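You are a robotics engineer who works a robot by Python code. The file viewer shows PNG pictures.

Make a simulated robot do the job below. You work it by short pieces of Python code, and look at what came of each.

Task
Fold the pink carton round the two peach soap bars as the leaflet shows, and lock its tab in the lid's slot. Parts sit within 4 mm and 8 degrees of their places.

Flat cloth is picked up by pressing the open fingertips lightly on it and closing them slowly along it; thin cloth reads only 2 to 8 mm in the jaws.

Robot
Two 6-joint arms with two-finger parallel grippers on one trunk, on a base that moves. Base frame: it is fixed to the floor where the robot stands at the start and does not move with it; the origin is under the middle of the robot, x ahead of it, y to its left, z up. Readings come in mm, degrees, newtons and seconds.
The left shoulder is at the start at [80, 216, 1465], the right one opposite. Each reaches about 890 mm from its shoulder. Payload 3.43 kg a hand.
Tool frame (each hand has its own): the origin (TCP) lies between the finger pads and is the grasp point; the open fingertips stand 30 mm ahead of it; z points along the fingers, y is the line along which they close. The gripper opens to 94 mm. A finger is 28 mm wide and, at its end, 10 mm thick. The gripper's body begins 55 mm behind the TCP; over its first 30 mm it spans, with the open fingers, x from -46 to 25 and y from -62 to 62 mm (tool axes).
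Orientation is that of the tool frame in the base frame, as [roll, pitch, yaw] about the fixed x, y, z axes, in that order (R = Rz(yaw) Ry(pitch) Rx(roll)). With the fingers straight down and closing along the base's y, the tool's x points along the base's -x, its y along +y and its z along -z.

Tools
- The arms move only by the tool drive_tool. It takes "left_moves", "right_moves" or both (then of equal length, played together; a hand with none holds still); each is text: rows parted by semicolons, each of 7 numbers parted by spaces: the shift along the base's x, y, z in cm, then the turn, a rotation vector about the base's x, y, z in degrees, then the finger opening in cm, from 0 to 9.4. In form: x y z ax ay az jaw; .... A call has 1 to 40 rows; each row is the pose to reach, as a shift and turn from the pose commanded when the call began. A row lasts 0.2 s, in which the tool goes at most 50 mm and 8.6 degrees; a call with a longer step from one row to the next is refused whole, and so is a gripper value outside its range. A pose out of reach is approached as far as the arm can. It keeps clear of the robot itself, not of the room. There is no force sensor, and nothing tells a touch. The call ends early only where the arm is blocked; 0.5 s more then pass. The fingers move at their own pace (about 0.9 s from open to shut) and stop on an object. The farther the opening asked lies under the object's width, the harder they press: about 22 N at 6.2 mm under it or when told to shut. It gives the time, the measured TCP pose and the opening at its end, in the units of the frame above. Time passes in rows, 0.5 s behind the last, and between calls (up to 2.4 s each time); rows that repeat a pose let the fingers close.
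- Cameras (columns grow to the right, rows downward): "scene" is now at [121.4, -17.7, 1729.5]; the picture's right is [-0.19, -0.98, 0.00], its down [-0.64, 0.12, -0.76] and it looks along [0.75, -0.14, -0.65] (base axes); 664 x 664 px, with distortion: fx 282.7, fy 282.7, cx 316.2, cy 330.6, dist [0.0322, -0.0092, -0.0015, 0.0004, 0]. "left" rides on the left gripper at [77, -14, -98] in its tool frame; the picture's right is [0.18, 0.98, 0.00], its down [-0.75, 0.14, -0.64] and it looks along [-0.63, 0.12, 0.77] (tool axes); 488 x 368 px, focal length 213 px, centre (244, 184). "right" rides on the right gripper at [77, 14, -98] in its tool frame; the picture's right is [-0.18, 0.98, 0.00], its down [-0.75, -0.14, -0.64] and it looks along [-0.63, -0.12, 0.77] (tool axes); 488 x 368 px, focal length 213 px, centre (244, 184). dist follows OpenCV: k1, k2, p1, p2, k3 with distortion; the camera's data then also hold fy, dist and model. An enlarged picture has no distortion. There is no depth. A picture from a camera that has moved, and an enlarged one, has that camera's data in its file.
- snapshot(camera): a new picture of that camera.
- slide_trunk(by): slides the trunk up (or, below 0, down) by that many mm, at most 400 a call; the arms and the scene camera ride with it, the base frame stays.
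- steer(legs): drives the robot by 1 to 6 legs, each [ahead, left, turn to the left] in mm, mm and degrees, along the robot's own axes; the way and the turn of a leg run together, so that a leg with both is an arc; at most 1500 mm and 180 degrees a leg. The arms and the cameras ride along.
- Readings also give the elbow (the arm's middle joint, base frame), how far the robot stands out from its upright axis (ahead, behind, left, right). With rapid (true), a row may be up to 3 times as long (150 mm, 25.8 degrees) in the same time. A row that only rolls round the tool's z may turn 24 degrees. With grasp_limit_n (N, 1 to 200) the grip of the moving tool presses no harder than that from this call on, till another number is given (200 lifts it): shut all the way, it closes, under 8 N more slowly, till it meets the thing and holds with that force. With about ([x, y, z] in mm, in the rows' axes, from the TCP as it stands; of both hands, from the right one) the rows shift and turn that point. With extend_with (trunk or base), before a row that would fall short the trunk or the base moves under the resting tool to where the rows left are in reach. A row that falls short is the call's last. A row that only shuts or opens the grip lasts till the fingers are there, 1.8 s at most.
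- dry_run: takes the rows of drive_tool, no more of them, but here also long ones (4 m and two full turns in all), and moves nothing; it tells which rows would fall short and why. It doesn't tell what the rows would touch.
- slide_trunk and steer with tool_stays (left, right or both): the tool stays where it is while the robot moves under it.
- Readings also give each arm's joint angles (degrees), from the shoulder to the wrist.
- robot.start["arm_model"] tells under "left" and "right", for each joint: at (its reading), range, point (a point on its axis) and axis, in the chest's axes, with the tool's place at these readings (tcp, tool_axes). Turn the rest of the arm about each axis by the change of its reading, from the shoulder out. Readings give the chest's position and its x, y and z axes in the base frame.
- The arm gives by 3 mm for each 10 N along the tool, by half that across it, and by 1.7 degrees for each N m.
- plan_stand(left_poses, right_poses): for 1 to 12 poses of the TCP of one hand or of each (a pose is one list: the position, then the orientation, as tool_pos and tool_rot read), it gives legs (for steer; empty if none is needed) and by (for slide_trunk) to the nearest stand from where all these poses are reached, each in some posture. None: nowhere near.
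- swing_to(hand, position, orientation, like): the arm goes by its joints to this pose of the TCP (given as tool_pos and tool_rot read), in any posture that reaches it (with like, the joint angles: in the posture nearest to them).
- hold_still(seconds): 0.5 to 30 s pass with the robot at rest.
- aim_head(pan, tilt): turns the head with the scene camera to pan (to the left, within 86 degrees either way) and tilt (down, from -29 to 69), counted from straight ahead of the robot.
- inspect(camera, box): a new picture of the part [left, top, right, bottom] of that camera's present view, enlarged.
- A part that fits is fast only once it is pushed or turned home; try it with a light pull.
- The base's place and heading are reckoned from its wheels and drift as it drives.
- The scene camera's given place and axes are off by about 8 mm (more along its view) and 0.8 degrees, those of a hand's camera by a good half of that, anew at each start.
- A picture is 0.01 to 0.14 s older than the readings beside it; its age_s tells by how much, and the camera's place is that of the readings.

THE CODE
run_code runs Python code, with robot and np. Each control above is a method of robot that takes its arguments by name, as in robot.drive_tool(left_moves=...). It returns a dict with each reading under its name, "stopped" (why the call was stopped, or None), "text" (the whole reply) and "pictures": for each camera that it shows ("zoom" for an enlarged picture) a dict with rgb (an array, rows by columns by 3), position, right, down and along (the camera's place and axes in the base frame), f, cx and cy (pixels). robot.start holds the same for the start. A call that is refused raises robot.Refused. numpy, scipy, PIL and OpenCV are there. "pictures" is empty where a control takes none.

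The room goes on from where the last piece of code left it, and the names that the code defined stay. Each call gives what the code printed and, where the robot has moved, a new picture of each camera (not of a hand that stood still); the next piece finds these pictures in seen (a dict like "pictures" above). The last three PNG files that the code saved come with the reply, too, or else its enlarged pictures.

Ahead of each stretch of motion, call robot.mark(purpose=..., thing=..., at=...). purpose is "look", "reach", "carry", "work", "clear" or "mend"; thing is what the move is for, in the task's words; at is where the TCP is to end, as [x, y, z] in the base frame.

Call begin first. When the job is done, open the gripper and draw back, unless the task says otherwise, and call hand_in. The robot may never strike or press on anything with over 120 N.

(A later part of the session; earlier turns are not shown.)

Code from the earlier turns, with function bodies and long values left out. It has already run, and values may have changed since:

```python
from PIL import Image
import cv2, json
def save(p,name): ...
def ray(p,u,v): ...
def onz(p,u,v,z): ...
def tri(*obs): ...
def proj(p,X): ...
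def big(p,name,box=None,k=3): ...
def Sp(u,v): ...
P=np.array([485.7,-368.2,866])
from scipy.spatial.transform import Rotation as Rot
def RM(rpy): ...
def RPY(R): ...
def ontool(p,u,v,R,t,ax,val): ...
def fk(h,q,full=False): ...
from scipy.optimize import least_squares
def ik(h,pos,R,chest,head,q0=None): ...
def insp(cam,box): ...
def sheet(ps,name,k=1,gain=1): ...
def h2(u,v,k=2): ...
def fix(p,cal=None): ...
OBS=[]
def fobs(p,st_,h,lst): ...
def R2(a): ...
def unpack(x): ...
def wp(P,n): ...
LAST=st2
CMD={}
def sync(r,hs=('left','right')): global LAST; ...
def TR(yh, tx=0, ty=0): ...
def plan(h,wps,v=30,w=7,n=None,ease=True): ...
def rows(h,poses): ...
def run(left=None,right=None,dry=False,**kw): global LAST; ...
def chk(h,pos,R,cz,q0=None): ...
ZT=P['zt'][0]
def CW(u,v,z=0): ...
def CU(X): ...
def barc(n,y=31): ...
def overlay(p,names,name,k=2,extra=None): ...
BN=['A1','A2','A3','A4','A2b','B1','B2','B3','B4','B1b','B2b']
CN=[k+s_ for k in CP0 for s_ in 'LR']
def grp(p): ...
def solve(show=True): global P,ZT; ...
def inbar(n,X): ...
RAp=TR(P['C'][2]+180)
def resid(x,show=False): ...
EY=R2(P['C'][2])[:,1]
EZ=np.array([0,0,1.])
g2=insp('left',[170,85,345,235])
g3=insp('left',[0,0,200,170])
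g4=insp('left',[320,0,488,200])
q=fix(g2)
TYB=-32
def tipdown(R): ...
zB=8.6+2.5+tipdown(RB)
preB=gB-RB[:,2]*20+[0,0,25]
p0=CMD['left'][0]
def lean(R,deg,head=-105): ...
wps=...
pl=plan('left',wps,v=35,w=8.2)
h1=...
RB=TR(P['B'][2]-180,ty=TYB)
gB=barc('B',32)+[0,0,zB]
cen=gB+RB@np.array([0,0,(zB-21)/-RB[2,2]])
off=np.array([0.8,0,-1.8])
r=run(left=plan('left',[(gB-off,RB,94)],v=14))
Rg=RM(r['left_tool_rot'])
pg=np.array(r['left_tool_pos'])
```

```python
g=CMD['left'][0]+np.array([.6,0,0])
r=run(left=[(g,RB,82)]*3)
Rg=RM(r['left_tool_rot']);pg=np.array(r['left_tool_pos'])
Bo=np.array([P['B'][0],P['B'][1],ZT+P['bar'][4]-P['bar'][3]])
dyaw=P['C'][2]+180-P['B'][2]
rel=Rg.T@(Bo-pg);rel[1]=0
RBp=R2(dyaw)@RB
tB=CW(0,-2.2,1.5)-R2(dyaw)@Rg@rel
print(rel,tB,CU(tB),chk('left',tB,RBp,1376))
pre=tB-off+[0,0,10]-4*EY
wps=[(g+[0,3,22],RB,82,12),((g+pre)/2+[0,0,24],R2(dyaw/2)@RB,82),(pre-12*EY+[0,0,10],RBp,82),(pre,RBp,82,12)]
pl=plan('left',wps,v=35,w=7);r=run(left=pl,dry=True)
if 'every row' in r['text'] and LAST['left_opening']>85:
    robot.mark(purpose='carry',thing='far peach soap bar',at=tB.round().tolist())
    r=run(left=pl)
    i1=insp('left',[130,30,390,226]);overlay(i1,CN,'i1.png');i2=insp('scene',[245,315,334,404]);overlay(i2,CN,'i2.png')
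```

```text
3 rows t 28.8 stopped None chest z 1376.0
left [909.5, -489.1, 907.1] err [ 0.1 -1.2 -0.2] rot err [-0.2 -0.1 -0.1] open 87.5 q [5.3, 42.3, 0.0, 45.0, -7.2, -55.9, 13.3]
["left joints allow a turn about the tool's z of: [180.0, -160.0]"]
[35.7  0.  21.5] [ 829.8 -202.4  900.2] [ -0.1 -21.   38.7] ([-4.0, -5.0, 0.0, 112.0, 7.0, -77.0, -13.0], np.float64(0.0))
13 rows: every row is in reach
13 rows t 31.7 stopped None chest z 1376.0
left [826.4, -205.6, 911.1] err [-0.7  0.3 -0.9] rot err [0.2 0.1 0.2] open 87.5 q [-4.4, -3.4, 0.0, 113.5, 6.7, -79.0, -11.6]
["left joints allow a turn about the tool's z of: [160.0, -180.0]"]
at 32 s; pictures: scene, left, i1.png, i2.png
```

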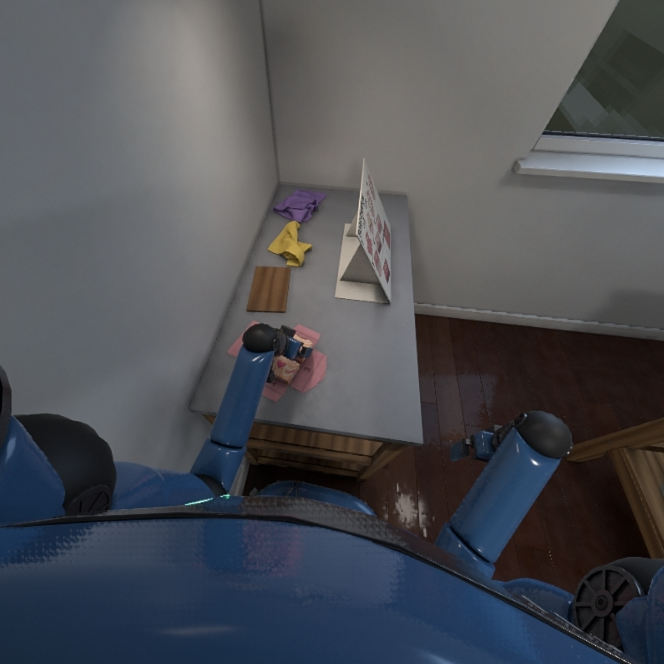

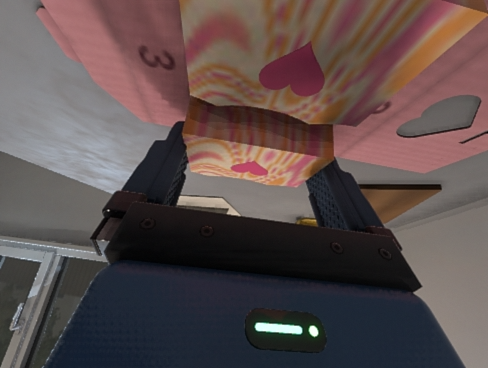

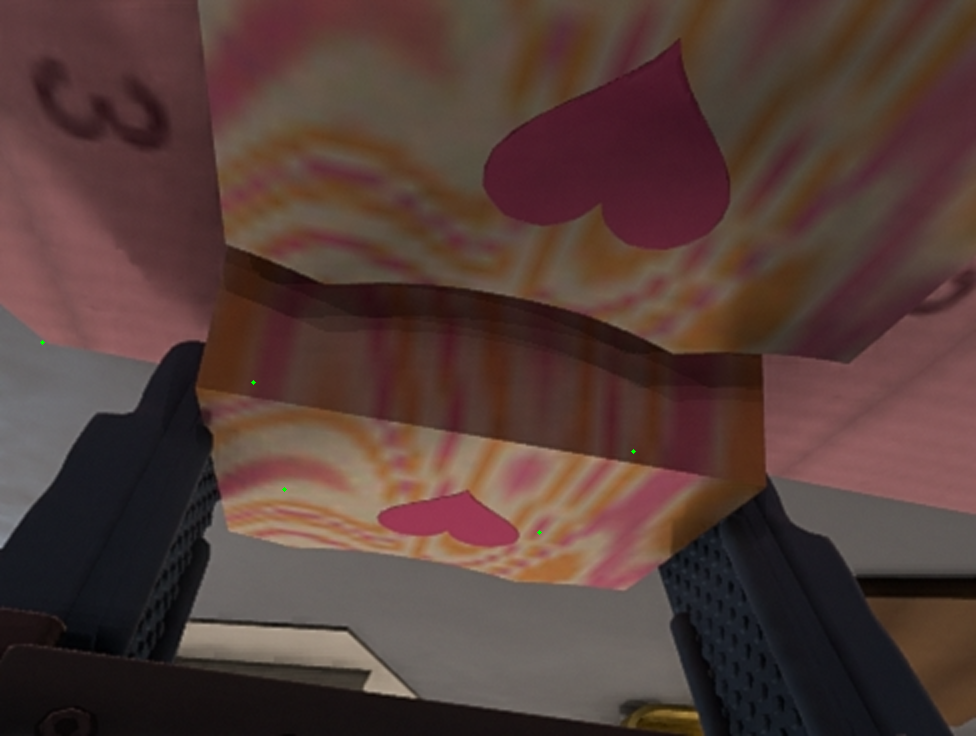

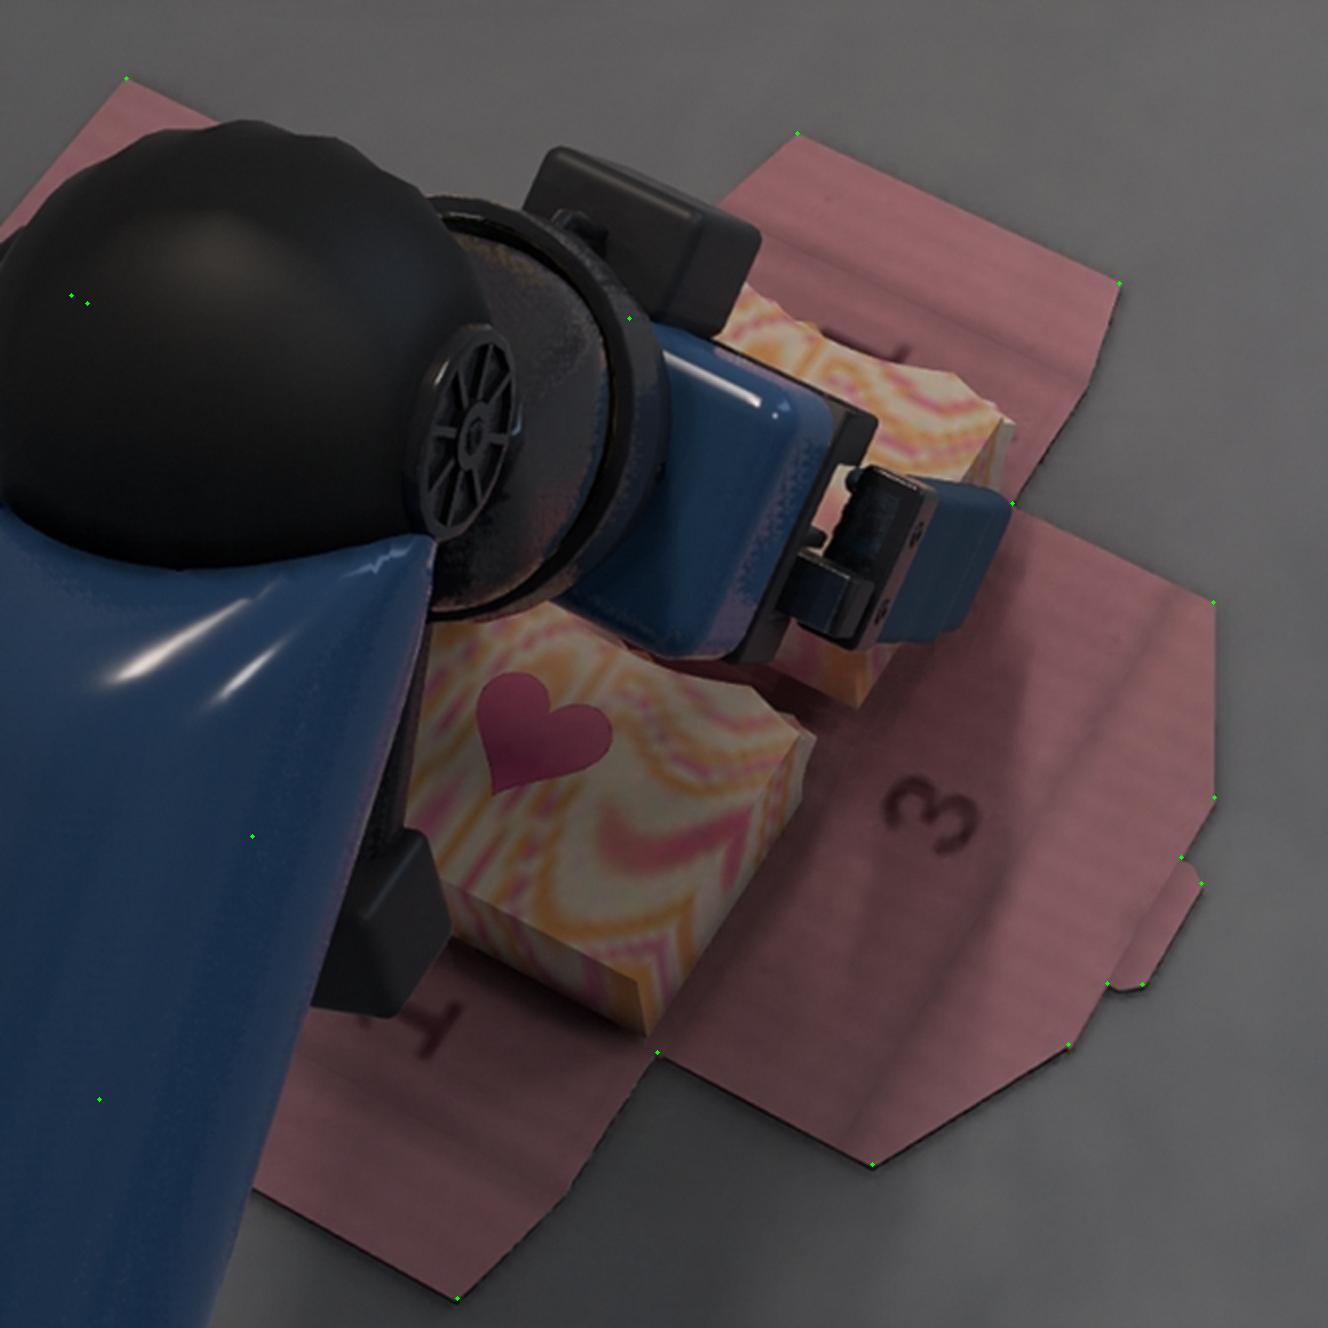

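```python
t=CMD['left'][0]+(tB-np.array(LAST['left_tool_pos']))+[0,0,-.3]
pl=plan('left',[(t+[0,0,3],RBp,82),(t,RBp,82)],v=4)
r=run(left=pl+[(t,RBp,82),(t,RBp,94),(t,RBp,94)])
print(CU(np.array(r['left_tool_pos'])),CU(tB))
j1=insp('left',[130,30,390,226]);overlay(j1,CN,'j1.png',extra=[[CW(-44,-2.2,26.5),CW(44,-2.2,26.5),CW(44,-59.7,26.5),CW(-44,-60.5,26.5),CW(-44,-2.2,26.5)],[CW(44,9.7,26.5),CW(-44,9,26.5)]])
```

```text
8 rows t 33.8 stopped None chest z 1376.0
left [830.5, -201.9, 899.8] err [-0.   0.8 -1. ] rot err [-0.4  0.1  0.1] open 94.2 q [-4.0, -4.5, 0.0, 112.5, 6.8, -76.5, -12.4]
["left joints allow a turn about the tool's z of: [160.0, -180.0]"]
[  0.3 -20.2  38.3] [ -0.1 -21.   38.7]
at 34 s; pictures: scene, left, j1.png
```

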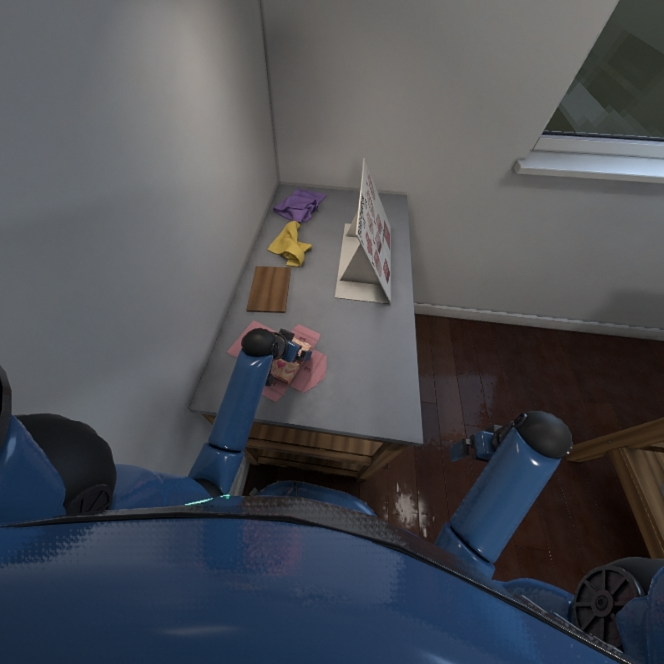

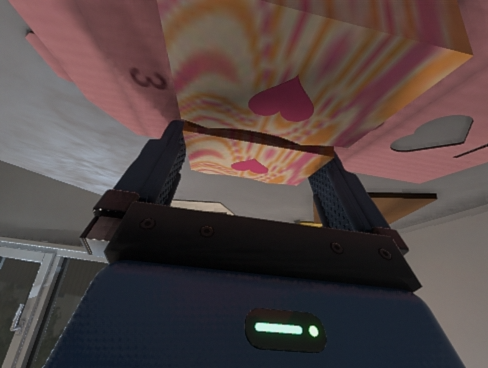

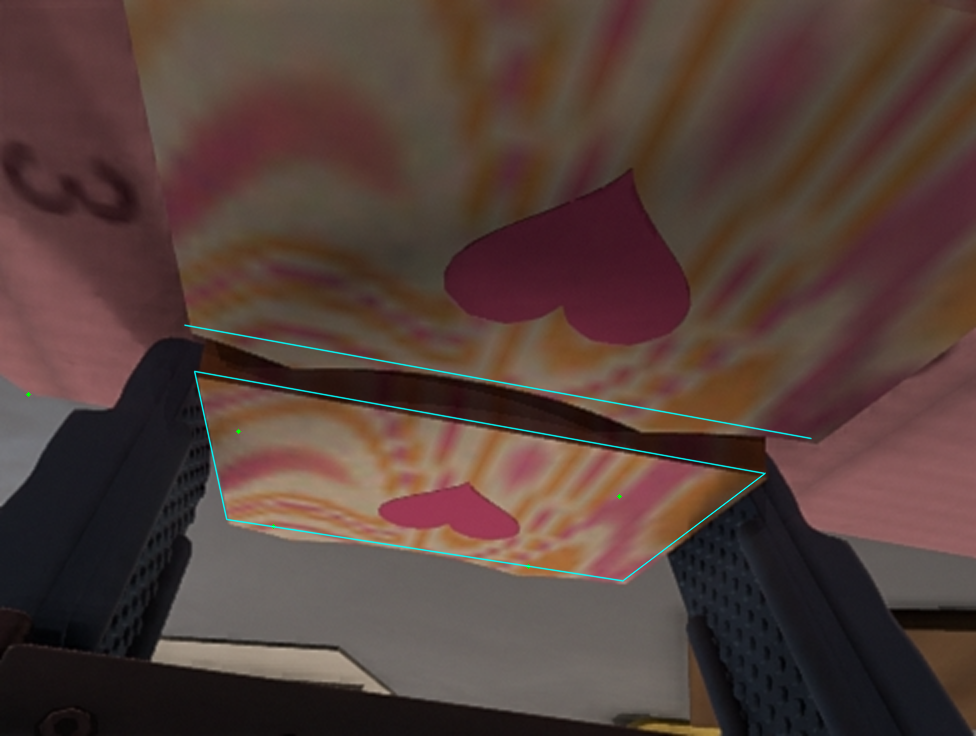

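```python
YC=P['C'][2]
def tcp_for(pt,R,loc): return np.array(pt)-R@np.array(loc,float)
R0=TR(YC,ty=-1);LOC=(14,0,30)
hov=tcp_for(CW(0,-114,7),R0,LOC)
off=np.array([0.3,0.2,-1.2])
p0=CMD['left'][0]
wps=[(p0+[0,0,22]-5*EY,RBp,94,14),(CW(0,-80,70),TR(YC,ty=-16),94),(hov+[0,0,18],R0,94),(hov-off,R0,94,12)]
pl=plan('left',wps,v=30,w=7);r=run(left=pl,dry=True)
if 'every row' in r['text']:
    robot.mark(purpose='reach',thing='far side flap of the pink carton',at=(hov-[0,0,7]).round().tolist())
    r=run(left=pl);print(CU(np.array(r['left_tool_pos'])+RM(r['left_tool_rot'])@LOC))
    k1=insp('left',[150,50,350,200]);overlay(k1,CN,'k1.png');k2=insp('scene',[262,305,342,385]);overlay(k2,CN,'k2.png')
```

```text
9 rows: every row is in reach
9 rows t 36.1 stopped None chest z 1376.0
left [777.9, -296.4, 899.4] err [-0.1 -0.7 -0.6] rot err [-0.   0.4 -0.1] open 94.2 q [-9.0, 29.6, 0.0, 71.7, 0.3, -100.1, -7.9]
["left joints allow a turn about the tool's z of: [160.0, -180.0]"]
[  -0.  -115.     7.6]
at 36 s; pictures: scene, left, k1.png, k2.png
```

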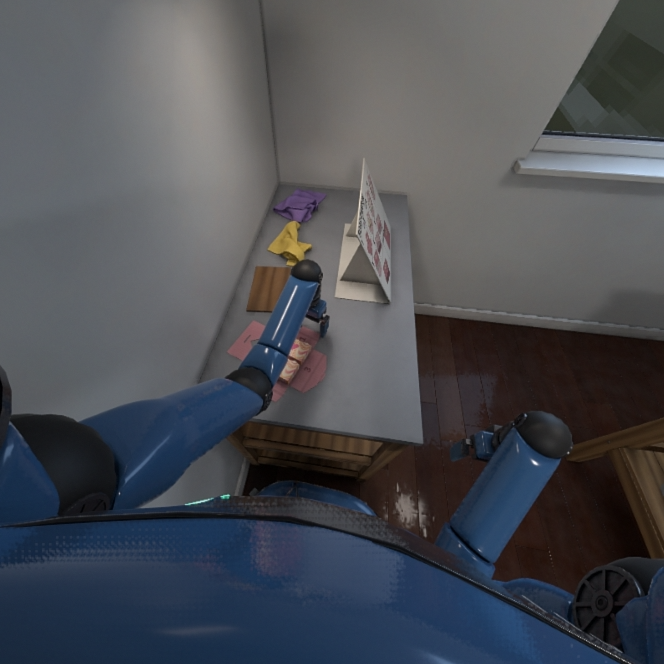

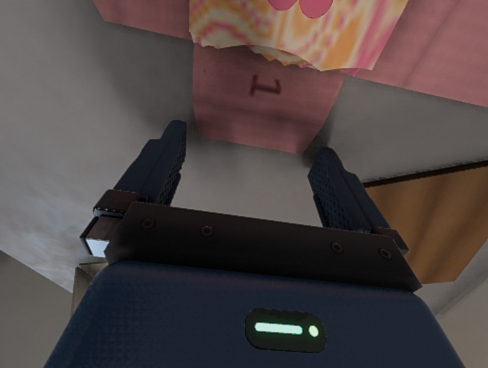

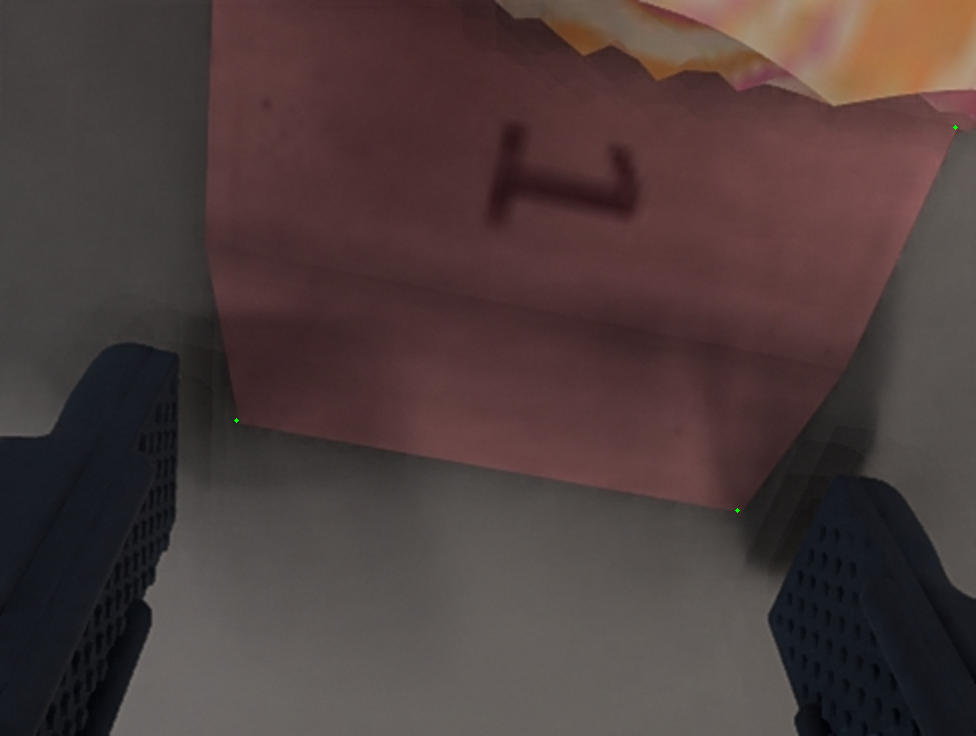

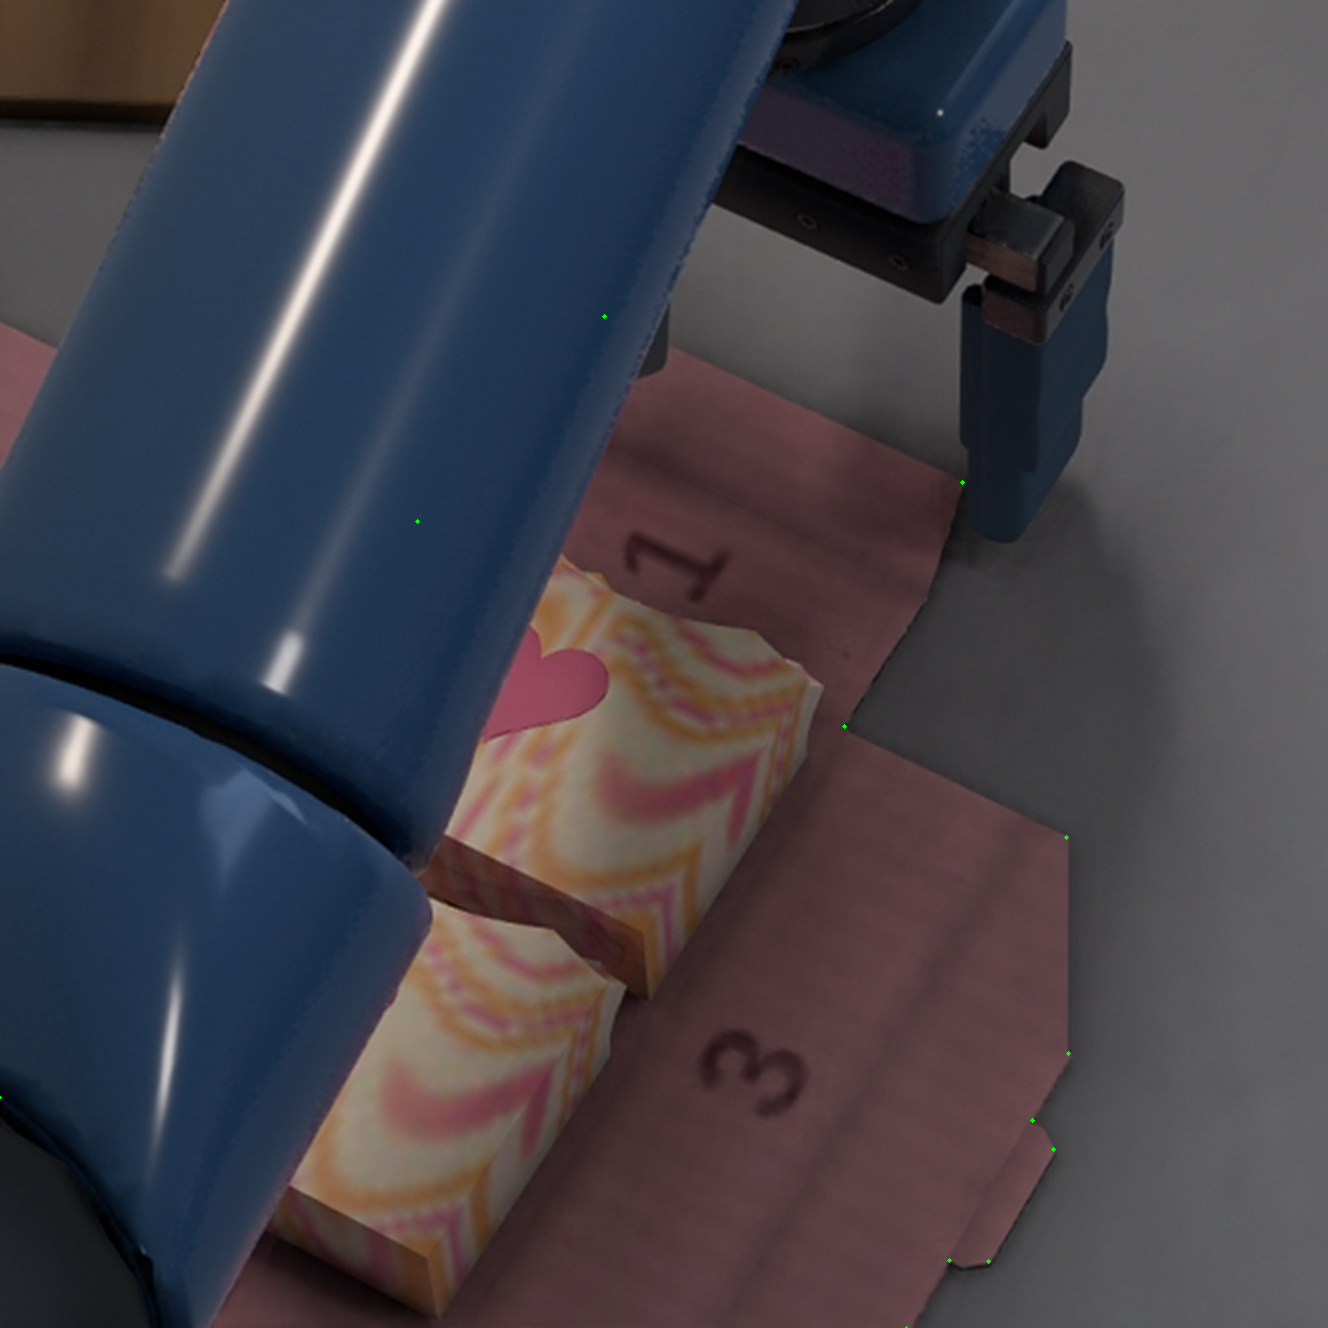

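```python
def tip(h,loc=(0,0,30),r=None):
    r=r or LAST;return np.array(r[h+'_tool_pos'])+RM(r[h+'_tool_rot'])@np.array(loc,float)
R1=Rot.from_rotvec(np.radians([0,-.3,0])).as_matrix()@R0
t=CMD['left'][0]+[0,0,-9.6]
r=run(left=plan('left',[(t,R1,94)],v=4))
print([CU(tip('left',(14,y,30))) for y in (-47,47)])
k3=insp('left',[150,50,350,200]);overlay(k3,CN,'k3.png')
```

```text
4 rows t 37.5 stopped None chest z 1376.0
left [778.4, -296.2, 890.3] err [ 0.4 -0.5 -0.1] rot err [-0.   0.2 -0.1] open 94.1 q [-9.1, 29.6, 0.0, 70.1, 0.0, -98.7, -7.8]
["left joints allow a turn about the tool's z of: [160.0, -180.0]"]
[array([ -46.5, -114.4,   -1.5]), array([  47.5, -114.6,   -1.4])]
at 38 s; pictures: scene, left, k3.png
```

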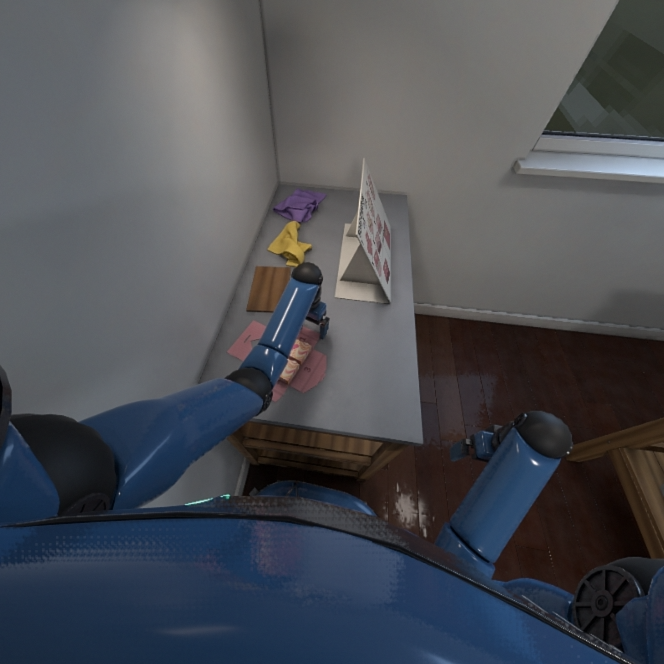

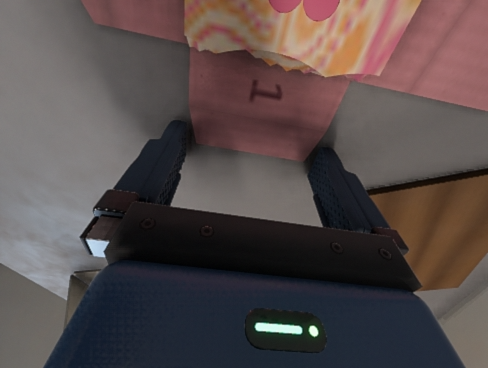

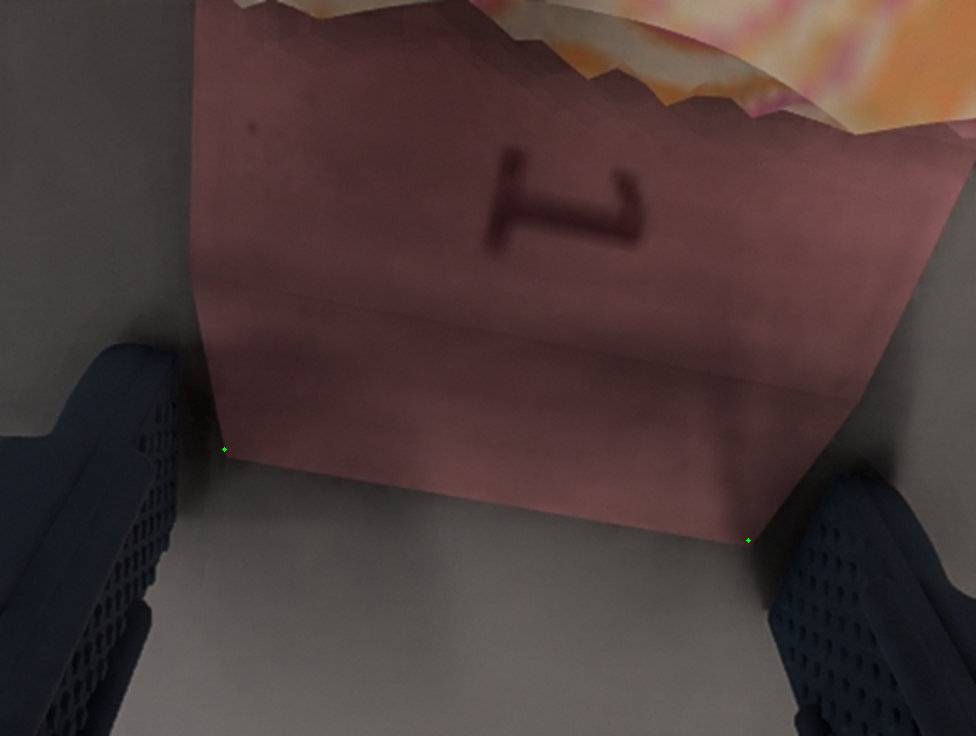

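```python
t=CMD['left'][0]+[0,0,-1.5]
r=run(left=[(t,R1,94),(t,R1,90),(t,R1,86),(t,R1,82),(t,R1,81.5)])
print([CU(tip('left',(14,y,30))) for y in (-43,43)])
k4=insp('left',[150,50,350,200]);overlay(k4,CN,'k4.png')
```

```text
5 rows t 39.3 stopped None chest z 1374.6
left [779.4, -295.5, 889.7] err [1.4 0.2 0.8] rot err [-0.2  0.4 -0.1] open 82.5 q [-9.0, 29.6, 0.0, 69.9, 0.2, -98.4, -7.9]
["left joints allow a turn about the tool's z of: [160.0, -180.0]"]
[array([ -42. , -113.5,   -2.1]), array([  44. , -113.6,   -2.1])]
at 39 s; pictures: scene, left, k4.png
```

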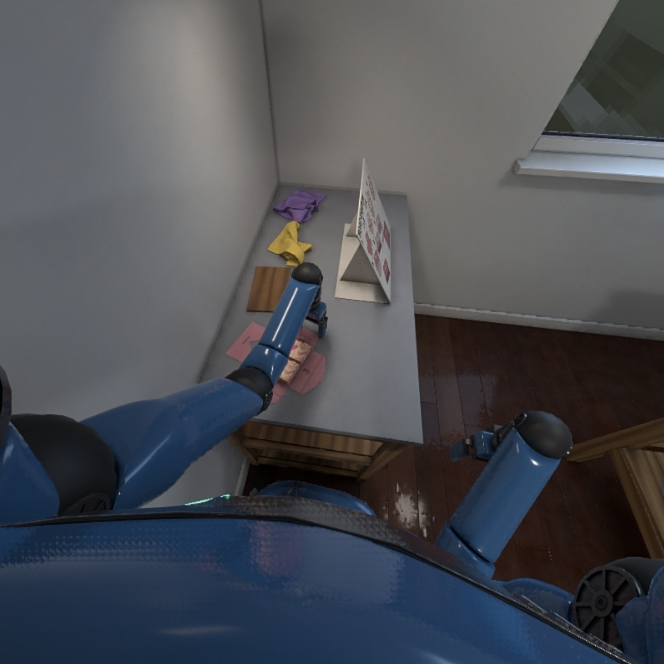

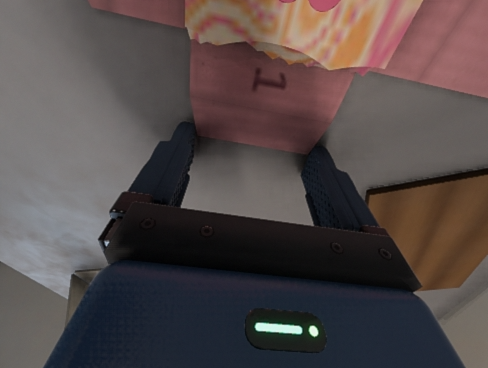

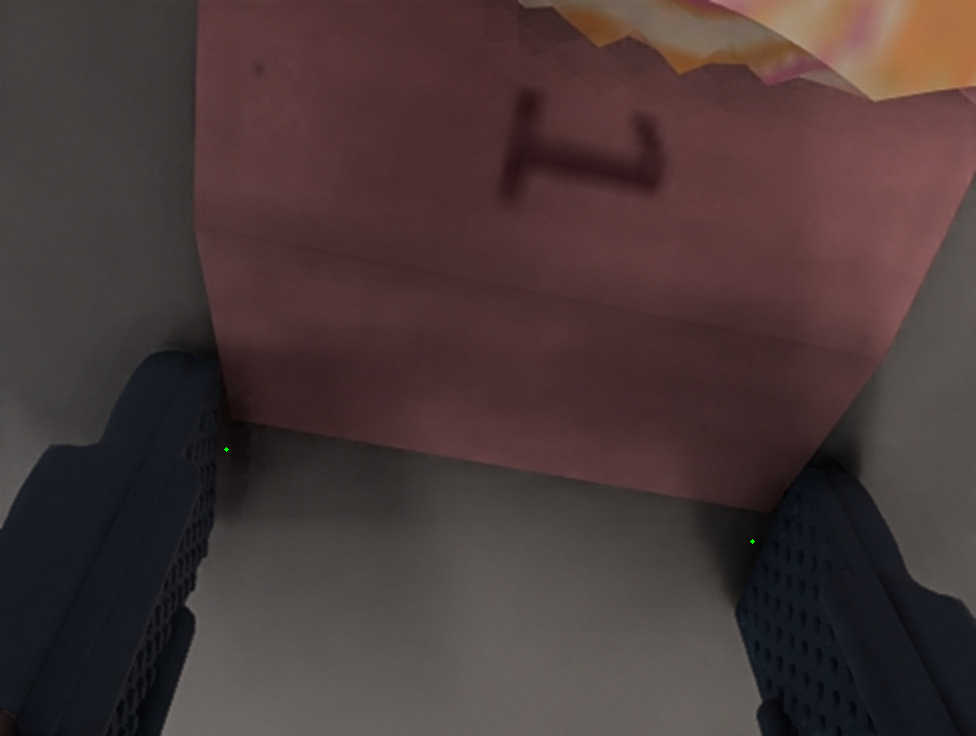

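```python
# articulated carton model
DIM=dict(bu=46.3,bv=69.0,sw=33.0,sf=25.5,bw=37.3,lid=91.5,fw=38.0,ff=29.3,tab=6.7,t=1.5)
ST=dict(x=P['C'][0],y=P['C'][1],yaw=P['C'][2],Lw=0,Lf=0,Rw=0,Rf=0,Bw=0,Bl=0,Fw=0,Ff=0,Ft=0)
CH_={'L':(('Lw','Lf'),(0,1),'bv',('sw','sf')),'R':(('Rw','Rf'),(0,-1),'bv',('sw','sf')),'B':(('Bw','Bl'),(1,0),'bu',('bw','lid')),'F':(('Fw','Ff','Ft'),(-1,0),'bu',('fw','ff','tab'))}
def ppt(panel,d,w,n=0.75,s=None,local=False):
    # point on a panel: d from its crease, w along the crease (u for sides, v for lid/front), n toward the printed (inner) face
    s=s or ST
    if panel=='base': X=np.array([d,w,.75+n])
    else:
        names,dr,b,ls=CH_[panel[0]];r_=DIM[b];z=.75;a=0
        for nm,l in zip(names,ls):
            a+=np.radians(s[nm])
            if nm==panel: r_+=d*np.cos(a)-n*np.sin(a);z+=d*np.sin(a)+n*np.cos(a);break
            r_+=DIM[l]*np.cos(a);z+=DIM[l]*np.sin(a)
        X=np.array([dr[0]*r_+abs(dr[1])*w,dr[1]*r_+abs(dr[0])*w,z])
    return X if local else np.array([s['x'],s['y'],ZT])+R2(s['yaw'])@X
def outline(s=None):
    D=DIM;o=[]
    def poly(pn,l): o.append([ppt(pn,d,w,s=s) for d,w in l+l[:1]])
    for k in 'LR':
        poly(k+'w',[(0,-45.8),(D['sw'],-45.8),(D['sw'],45.8),(0,45.8)]);poly(k+'f',[(0,-45.8),(D['sf'],-39.8),(D['sf'],39.8),(0,45.8)])
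    poly('Bw',[(0,-68.7),(D['bw'],-68.7),(D['bw'],68.7),(0,68.7)]);poly('Bl',[(0,-68.5),(D['lid'],-68.5),(D['lid'],68.5),(0,68.5)])
    poly('Bl',[(64.2,-16.4),(68.3,-16.4),(68.3,16.4),(64.2,16.4)])
    poly('Fw',[(0,-68.7),(D['fw'],-68.7),(D['fw'],68.7),(0,68.7)]);poly('Ff',[(0,-68.4),(9,-68.4),(D['ff'],-29.8),(D['ff'],29.8),(9,68.4),(0,68.4)])
    poly('Ft',[(0,-15),(3,-15),(D['tab'],-12),(D['tab'],12),(3,15),(0,15)])
    return o
def CW(u,v,z=0): return np.array([ST['x'],ST['y'],ZT])+R2(ST['yaw'])@np.array([u,v,z])
def CU(X): return R2(ST['yaw']).T@(np.array(X)-np.array([ST['x'],ST['y'],ZT]))
def show(p,name,k=2,extra=(),gain=1.3,lines=True):
    im=cv2.resize(np.clip(p['rgb']*float(gain),0,255).astype(np.uint8),None,fx=k,fy=k,interpolation=cv2.INTER_CUBIC);q=fix(p);ov=im.copy()
    for pl_ in (outline() if lines else [])+list(extra):
        if min((X-q['position'])@q['along'] for X in pl_)<10: continue
        uv=np.array([(proj(q,X)+.5)*k-.5 for X in pl_])
        if np.abs(uv).max()<2e4: cv2.polylines(ov,[np.round(uv*8).astype(np.int32)],False,(0,255,255),1,cv2.LINE_AA,3)
    Image.fromarray(cv2.addWeighted(im,.5,ov,.5,0)).save(name)
NP={}
for k,sg in (('L',1),('R',-1)):
    NP.update({'lid'+k:('Bl',91.5,68.5*sg),'lidh'+k:('Bl',0,68.5*sg),'bF'+k:('base',46.1,69*sg),'bN'+k:('base',-46.4,69*sg),'fh'+k:('Ff',0,68.4*sg),'f2'+k:('Ff',9,68.4*sg),'f3'+k:('Ff',29.3,29.8*sg),'tab'+k:('Ft',.5,15*sg),'tab2'+k:('Ft',6.7,12*sg),
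     'sfar'+k:(k+'f',25.5,39.8),'snear'+k:(k+'f',25.5,-39.8),'shfar'+k:(k+'f',0,45.8),'shnear'+k:(k+'f',0,-45.8),'slotf'+k:('Bl',68.3,16.4*sg),'slotn'+k:('Bl',64.2,16.4*sg)})
def fitst(obs,free,k=2,prior=30):
    def f(x):
        s=dict(ST);s.update(zip(free,x));r=[]
        for p,d in obs:
            q=fix(p)
            for n,uv in d.items():
                X=ppt(*(NP[n] if isinstance(n,str) else n),s=s);r+=list((proj(q,X)-h2(*uv,k))*np.linalg.norm(X-q['position'])/p['f'])
        return np.r_[r,[(x[i]-ST[n])/prior/10 for i,n in enumerate(free)]]
    so=least_squares(f,[ST[n] for n in free]);ST.update(zip(free,map(float,so.x)));print({n:round(ST[n],1) for n in ST},'res',np.round(so.fun[:-len(free)],1))
k5=insp('scene',[218,305,334,417]);show(k5,'k5.png')
k6=insp('left',[165,100,235,160]);k7=insp('left',[280,120,350,180]);sheet([k6,k7],'k6.png',1,2)
```

```text
at 39 s; pictures: k5.png, k6.png
```

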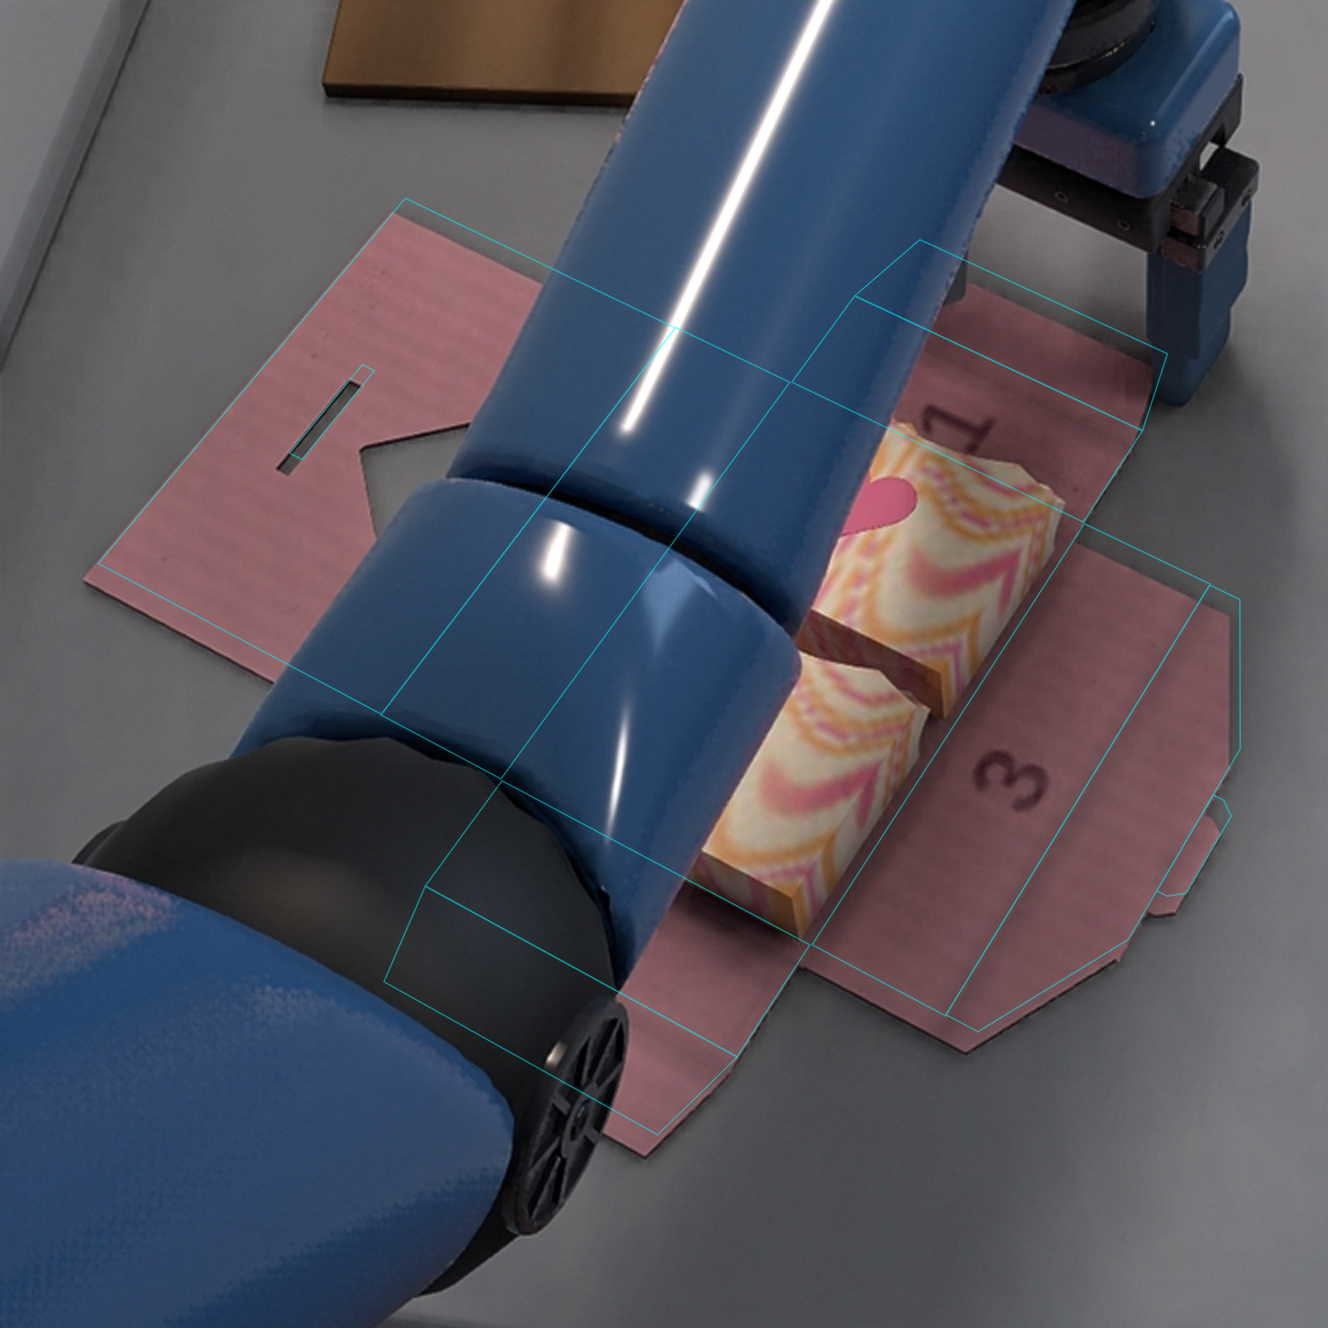

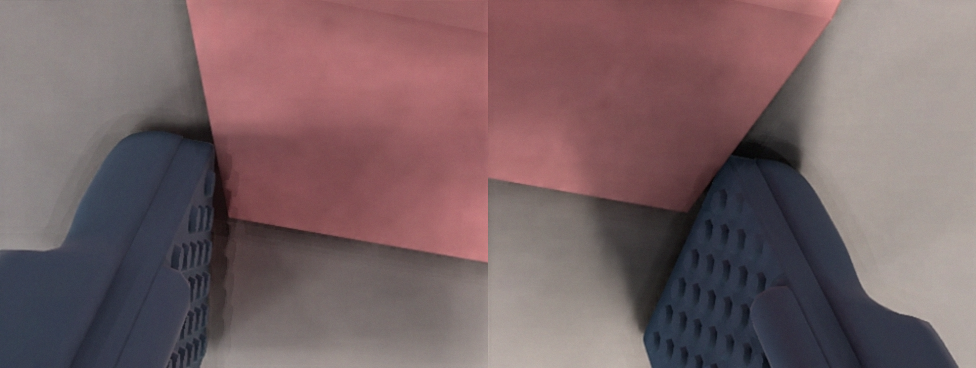

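```python
fitst([(k5,{'lidR':(392,213),'lidL':(83,579),'f2R':(1229,617),'f2L':(965,1049),'snearL':(644,1154),'f3L':(1117,959),'bNL':(797,965)}),(k4,{'snearR':(230,419),'sfarR':(772,512)})],['x','y','yaw'])
print([CU(tip('left',(14,y,30))) for y in (-41,41)])
EX=R2(ST['yaw'])[:,0];EY=R2(ST['yaw'])[:,1]
v0=CU(tip('left',(14,0,30)))[1]
t0=CMD['left'][0]+[0,0,1.3];t1=t0+EY*(-93-v0)
robot.mark(purpose='mend',thing='far side wall of the pink carton',at=t1.round().tolist())
pl=[(t0,R1,94)]*2+[(t0+(t1-t0)*a,R1,94) for a in (.15,.4,.65,.85,1)]+[(t1-[0,0,1.0],R1,94)]
r=run(left=pl)
print([CU(tip('left',(14,y,30))) for y in (-47,47)])
m1=insp('left',[150,50,350,200]);show(m1,'m1.png')
```

```text
{'x': 843.1, 'y': -179.1, 'yaw': -29.0, 'Lw': 0, 'Lf': 0, 'Rw': 0, 'Rf': 0, 'Bw': 0, 'Bl': 0, 'Fw': 0, 'Ff': 0, 'Ft': 0} res [-0.  -0.3  0.   0.2 -0.1 -0.5  0.   0.4 -0.1  0.2 -0.3 -0.4  0.4 -0.2  0.1 -0.4 -0.4 -0.2]
[array([ -40.3, -119.2,   -2.1]), array([  41.7, -119.4,   -2.1])]
8 rows t 41.1 stopped None chest z 1374.6
left [791.4, -275.9, 890.5] err [ 0.7 -3.1  1.3] rot err [-0.1  0.5  0.2] open 93.8 q [-8.5, 25.1, 0.0, 77.3, 0.2, -101.2, -8.1]
["left joints allow a turn about the tool's z of: [160.0, -180.0]"]
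[array([-45.4, -96.4,  -1.2]), array([ 48.6, -96.2,  -1.4])]
at 41 s; pictures: scene, left, m1.png
```

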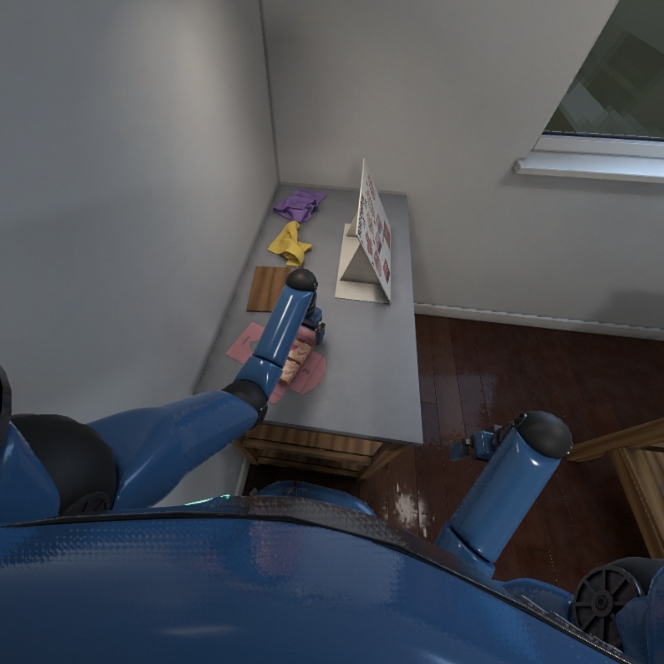

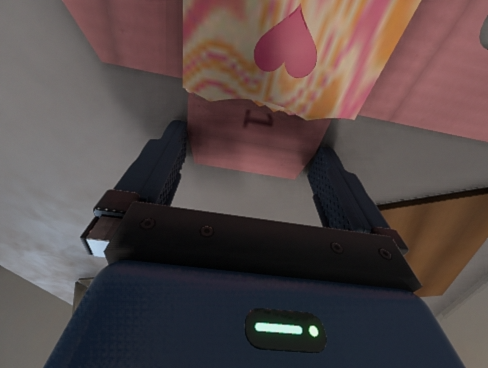

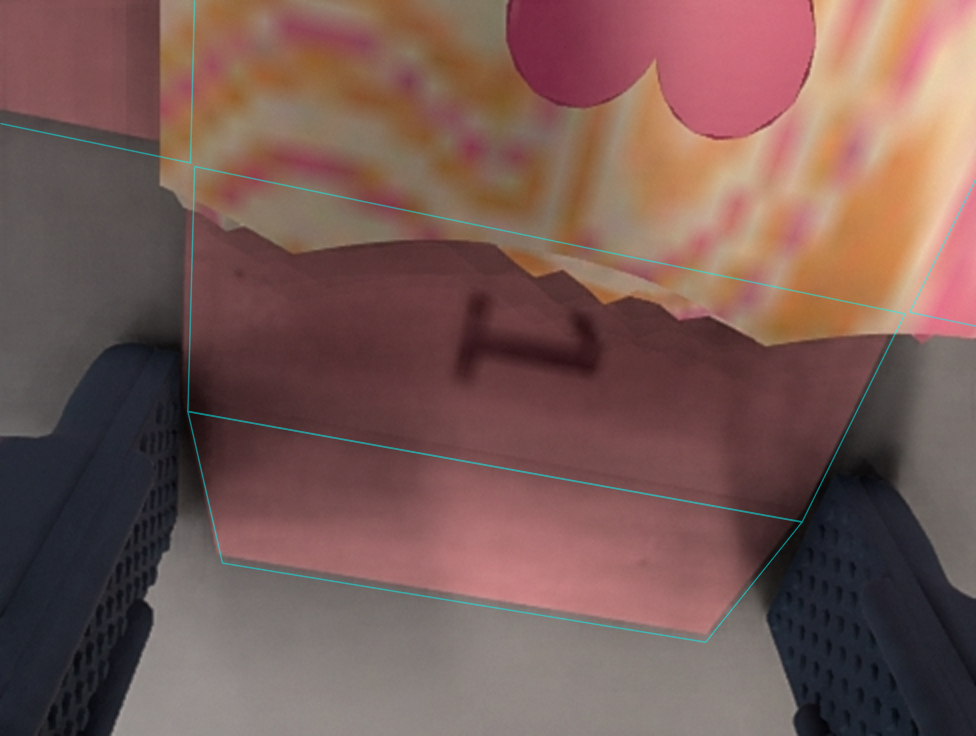

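```python
t0=CMD['left'][0].copy();t1=t0+EY*3.5-EX*0.3
pl=[(t0+[0,0,1.8],R1,94),(t1+[0,0,1.8],R1,94),(t1+[0,0,1.8],R1,94),(t1+[0,0,.2],R1,94),(t1+[0,0,.2],R1,86)]
r=run(left=pl)
print([CU(tip('left',(14,y,30))) for y in (-46,46)])
m2=insp('left',[150,50,350,200]);show(m2,'m2.png')
```

```text
5 rows t 42.8 stopped None chest z 1375.6
left [793.7, -269.9, 890.8] err [ 1.6 -0.3  1.4] rot err [0.1 0.3 0.3] open 90.9 q [-8.6, 24.5, 0.0, 78.2, 0.1, -101.9, -7.9]
["left joints allow a turn about the tool's z of: [160.0, -180.0]"]
[array([-45.3, -90. ,  -0.9]), array([ 46.7, -89.6,  -0.9])]
at 43 s; pictures: scene, left, m2.png
```

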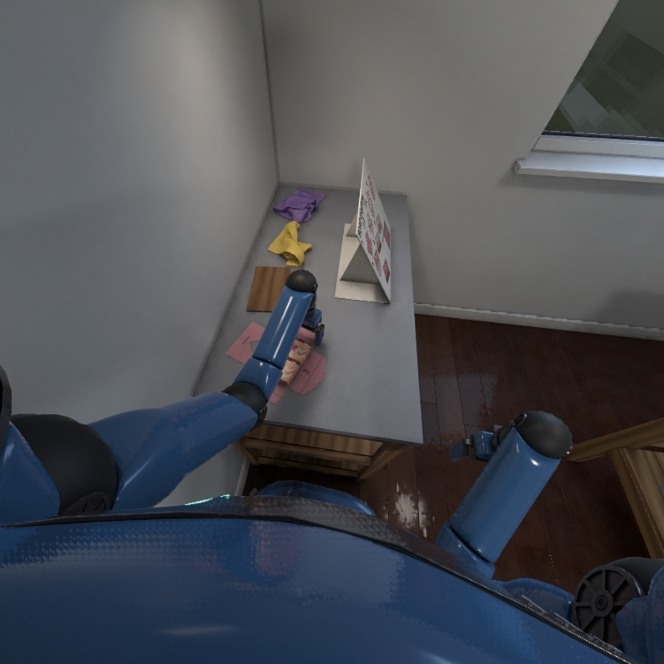

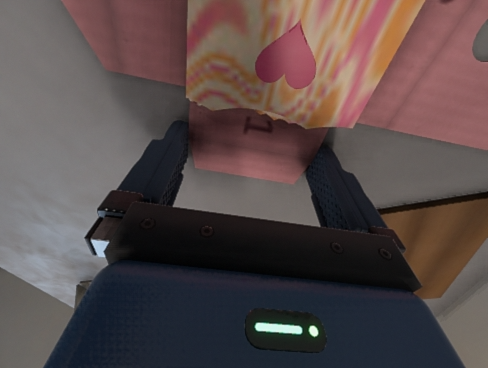

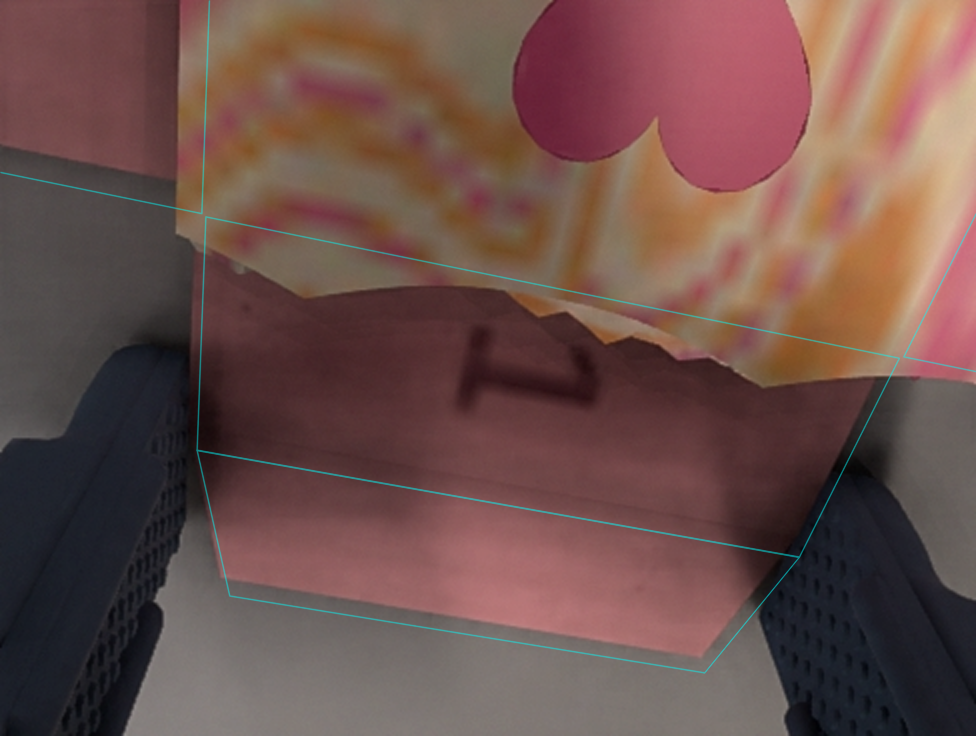

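```python
m3=insp('scene',[218,305,334,417]);show(m3,'m3.png')
s0=dict(ST);fitst([(m2,{'snearR':(221,577),'sfarR':(700,657)})],['x','y']);print([CU(tip('left',(14,y,30))) for y in (-46,46)]);ST.update(s0)
```

```text
{'x': 843.1, 'y': -175.5, 'yaw': -29.0, 'Lw': 0, 'Lf': 0, 'Rw': 0, 'Rf': 0, 'Bw': 0, 'Bl': 0, 'Fw': 0, 'Ff': 0, 'Ft': 0} res [-0.2  0.1  0.2 -0.1]
[array([-43.6, -93.2,  -0.9]), array([ 48.4, -92.8,  -0.9])]
at 43 s; pictures: m3.png
```

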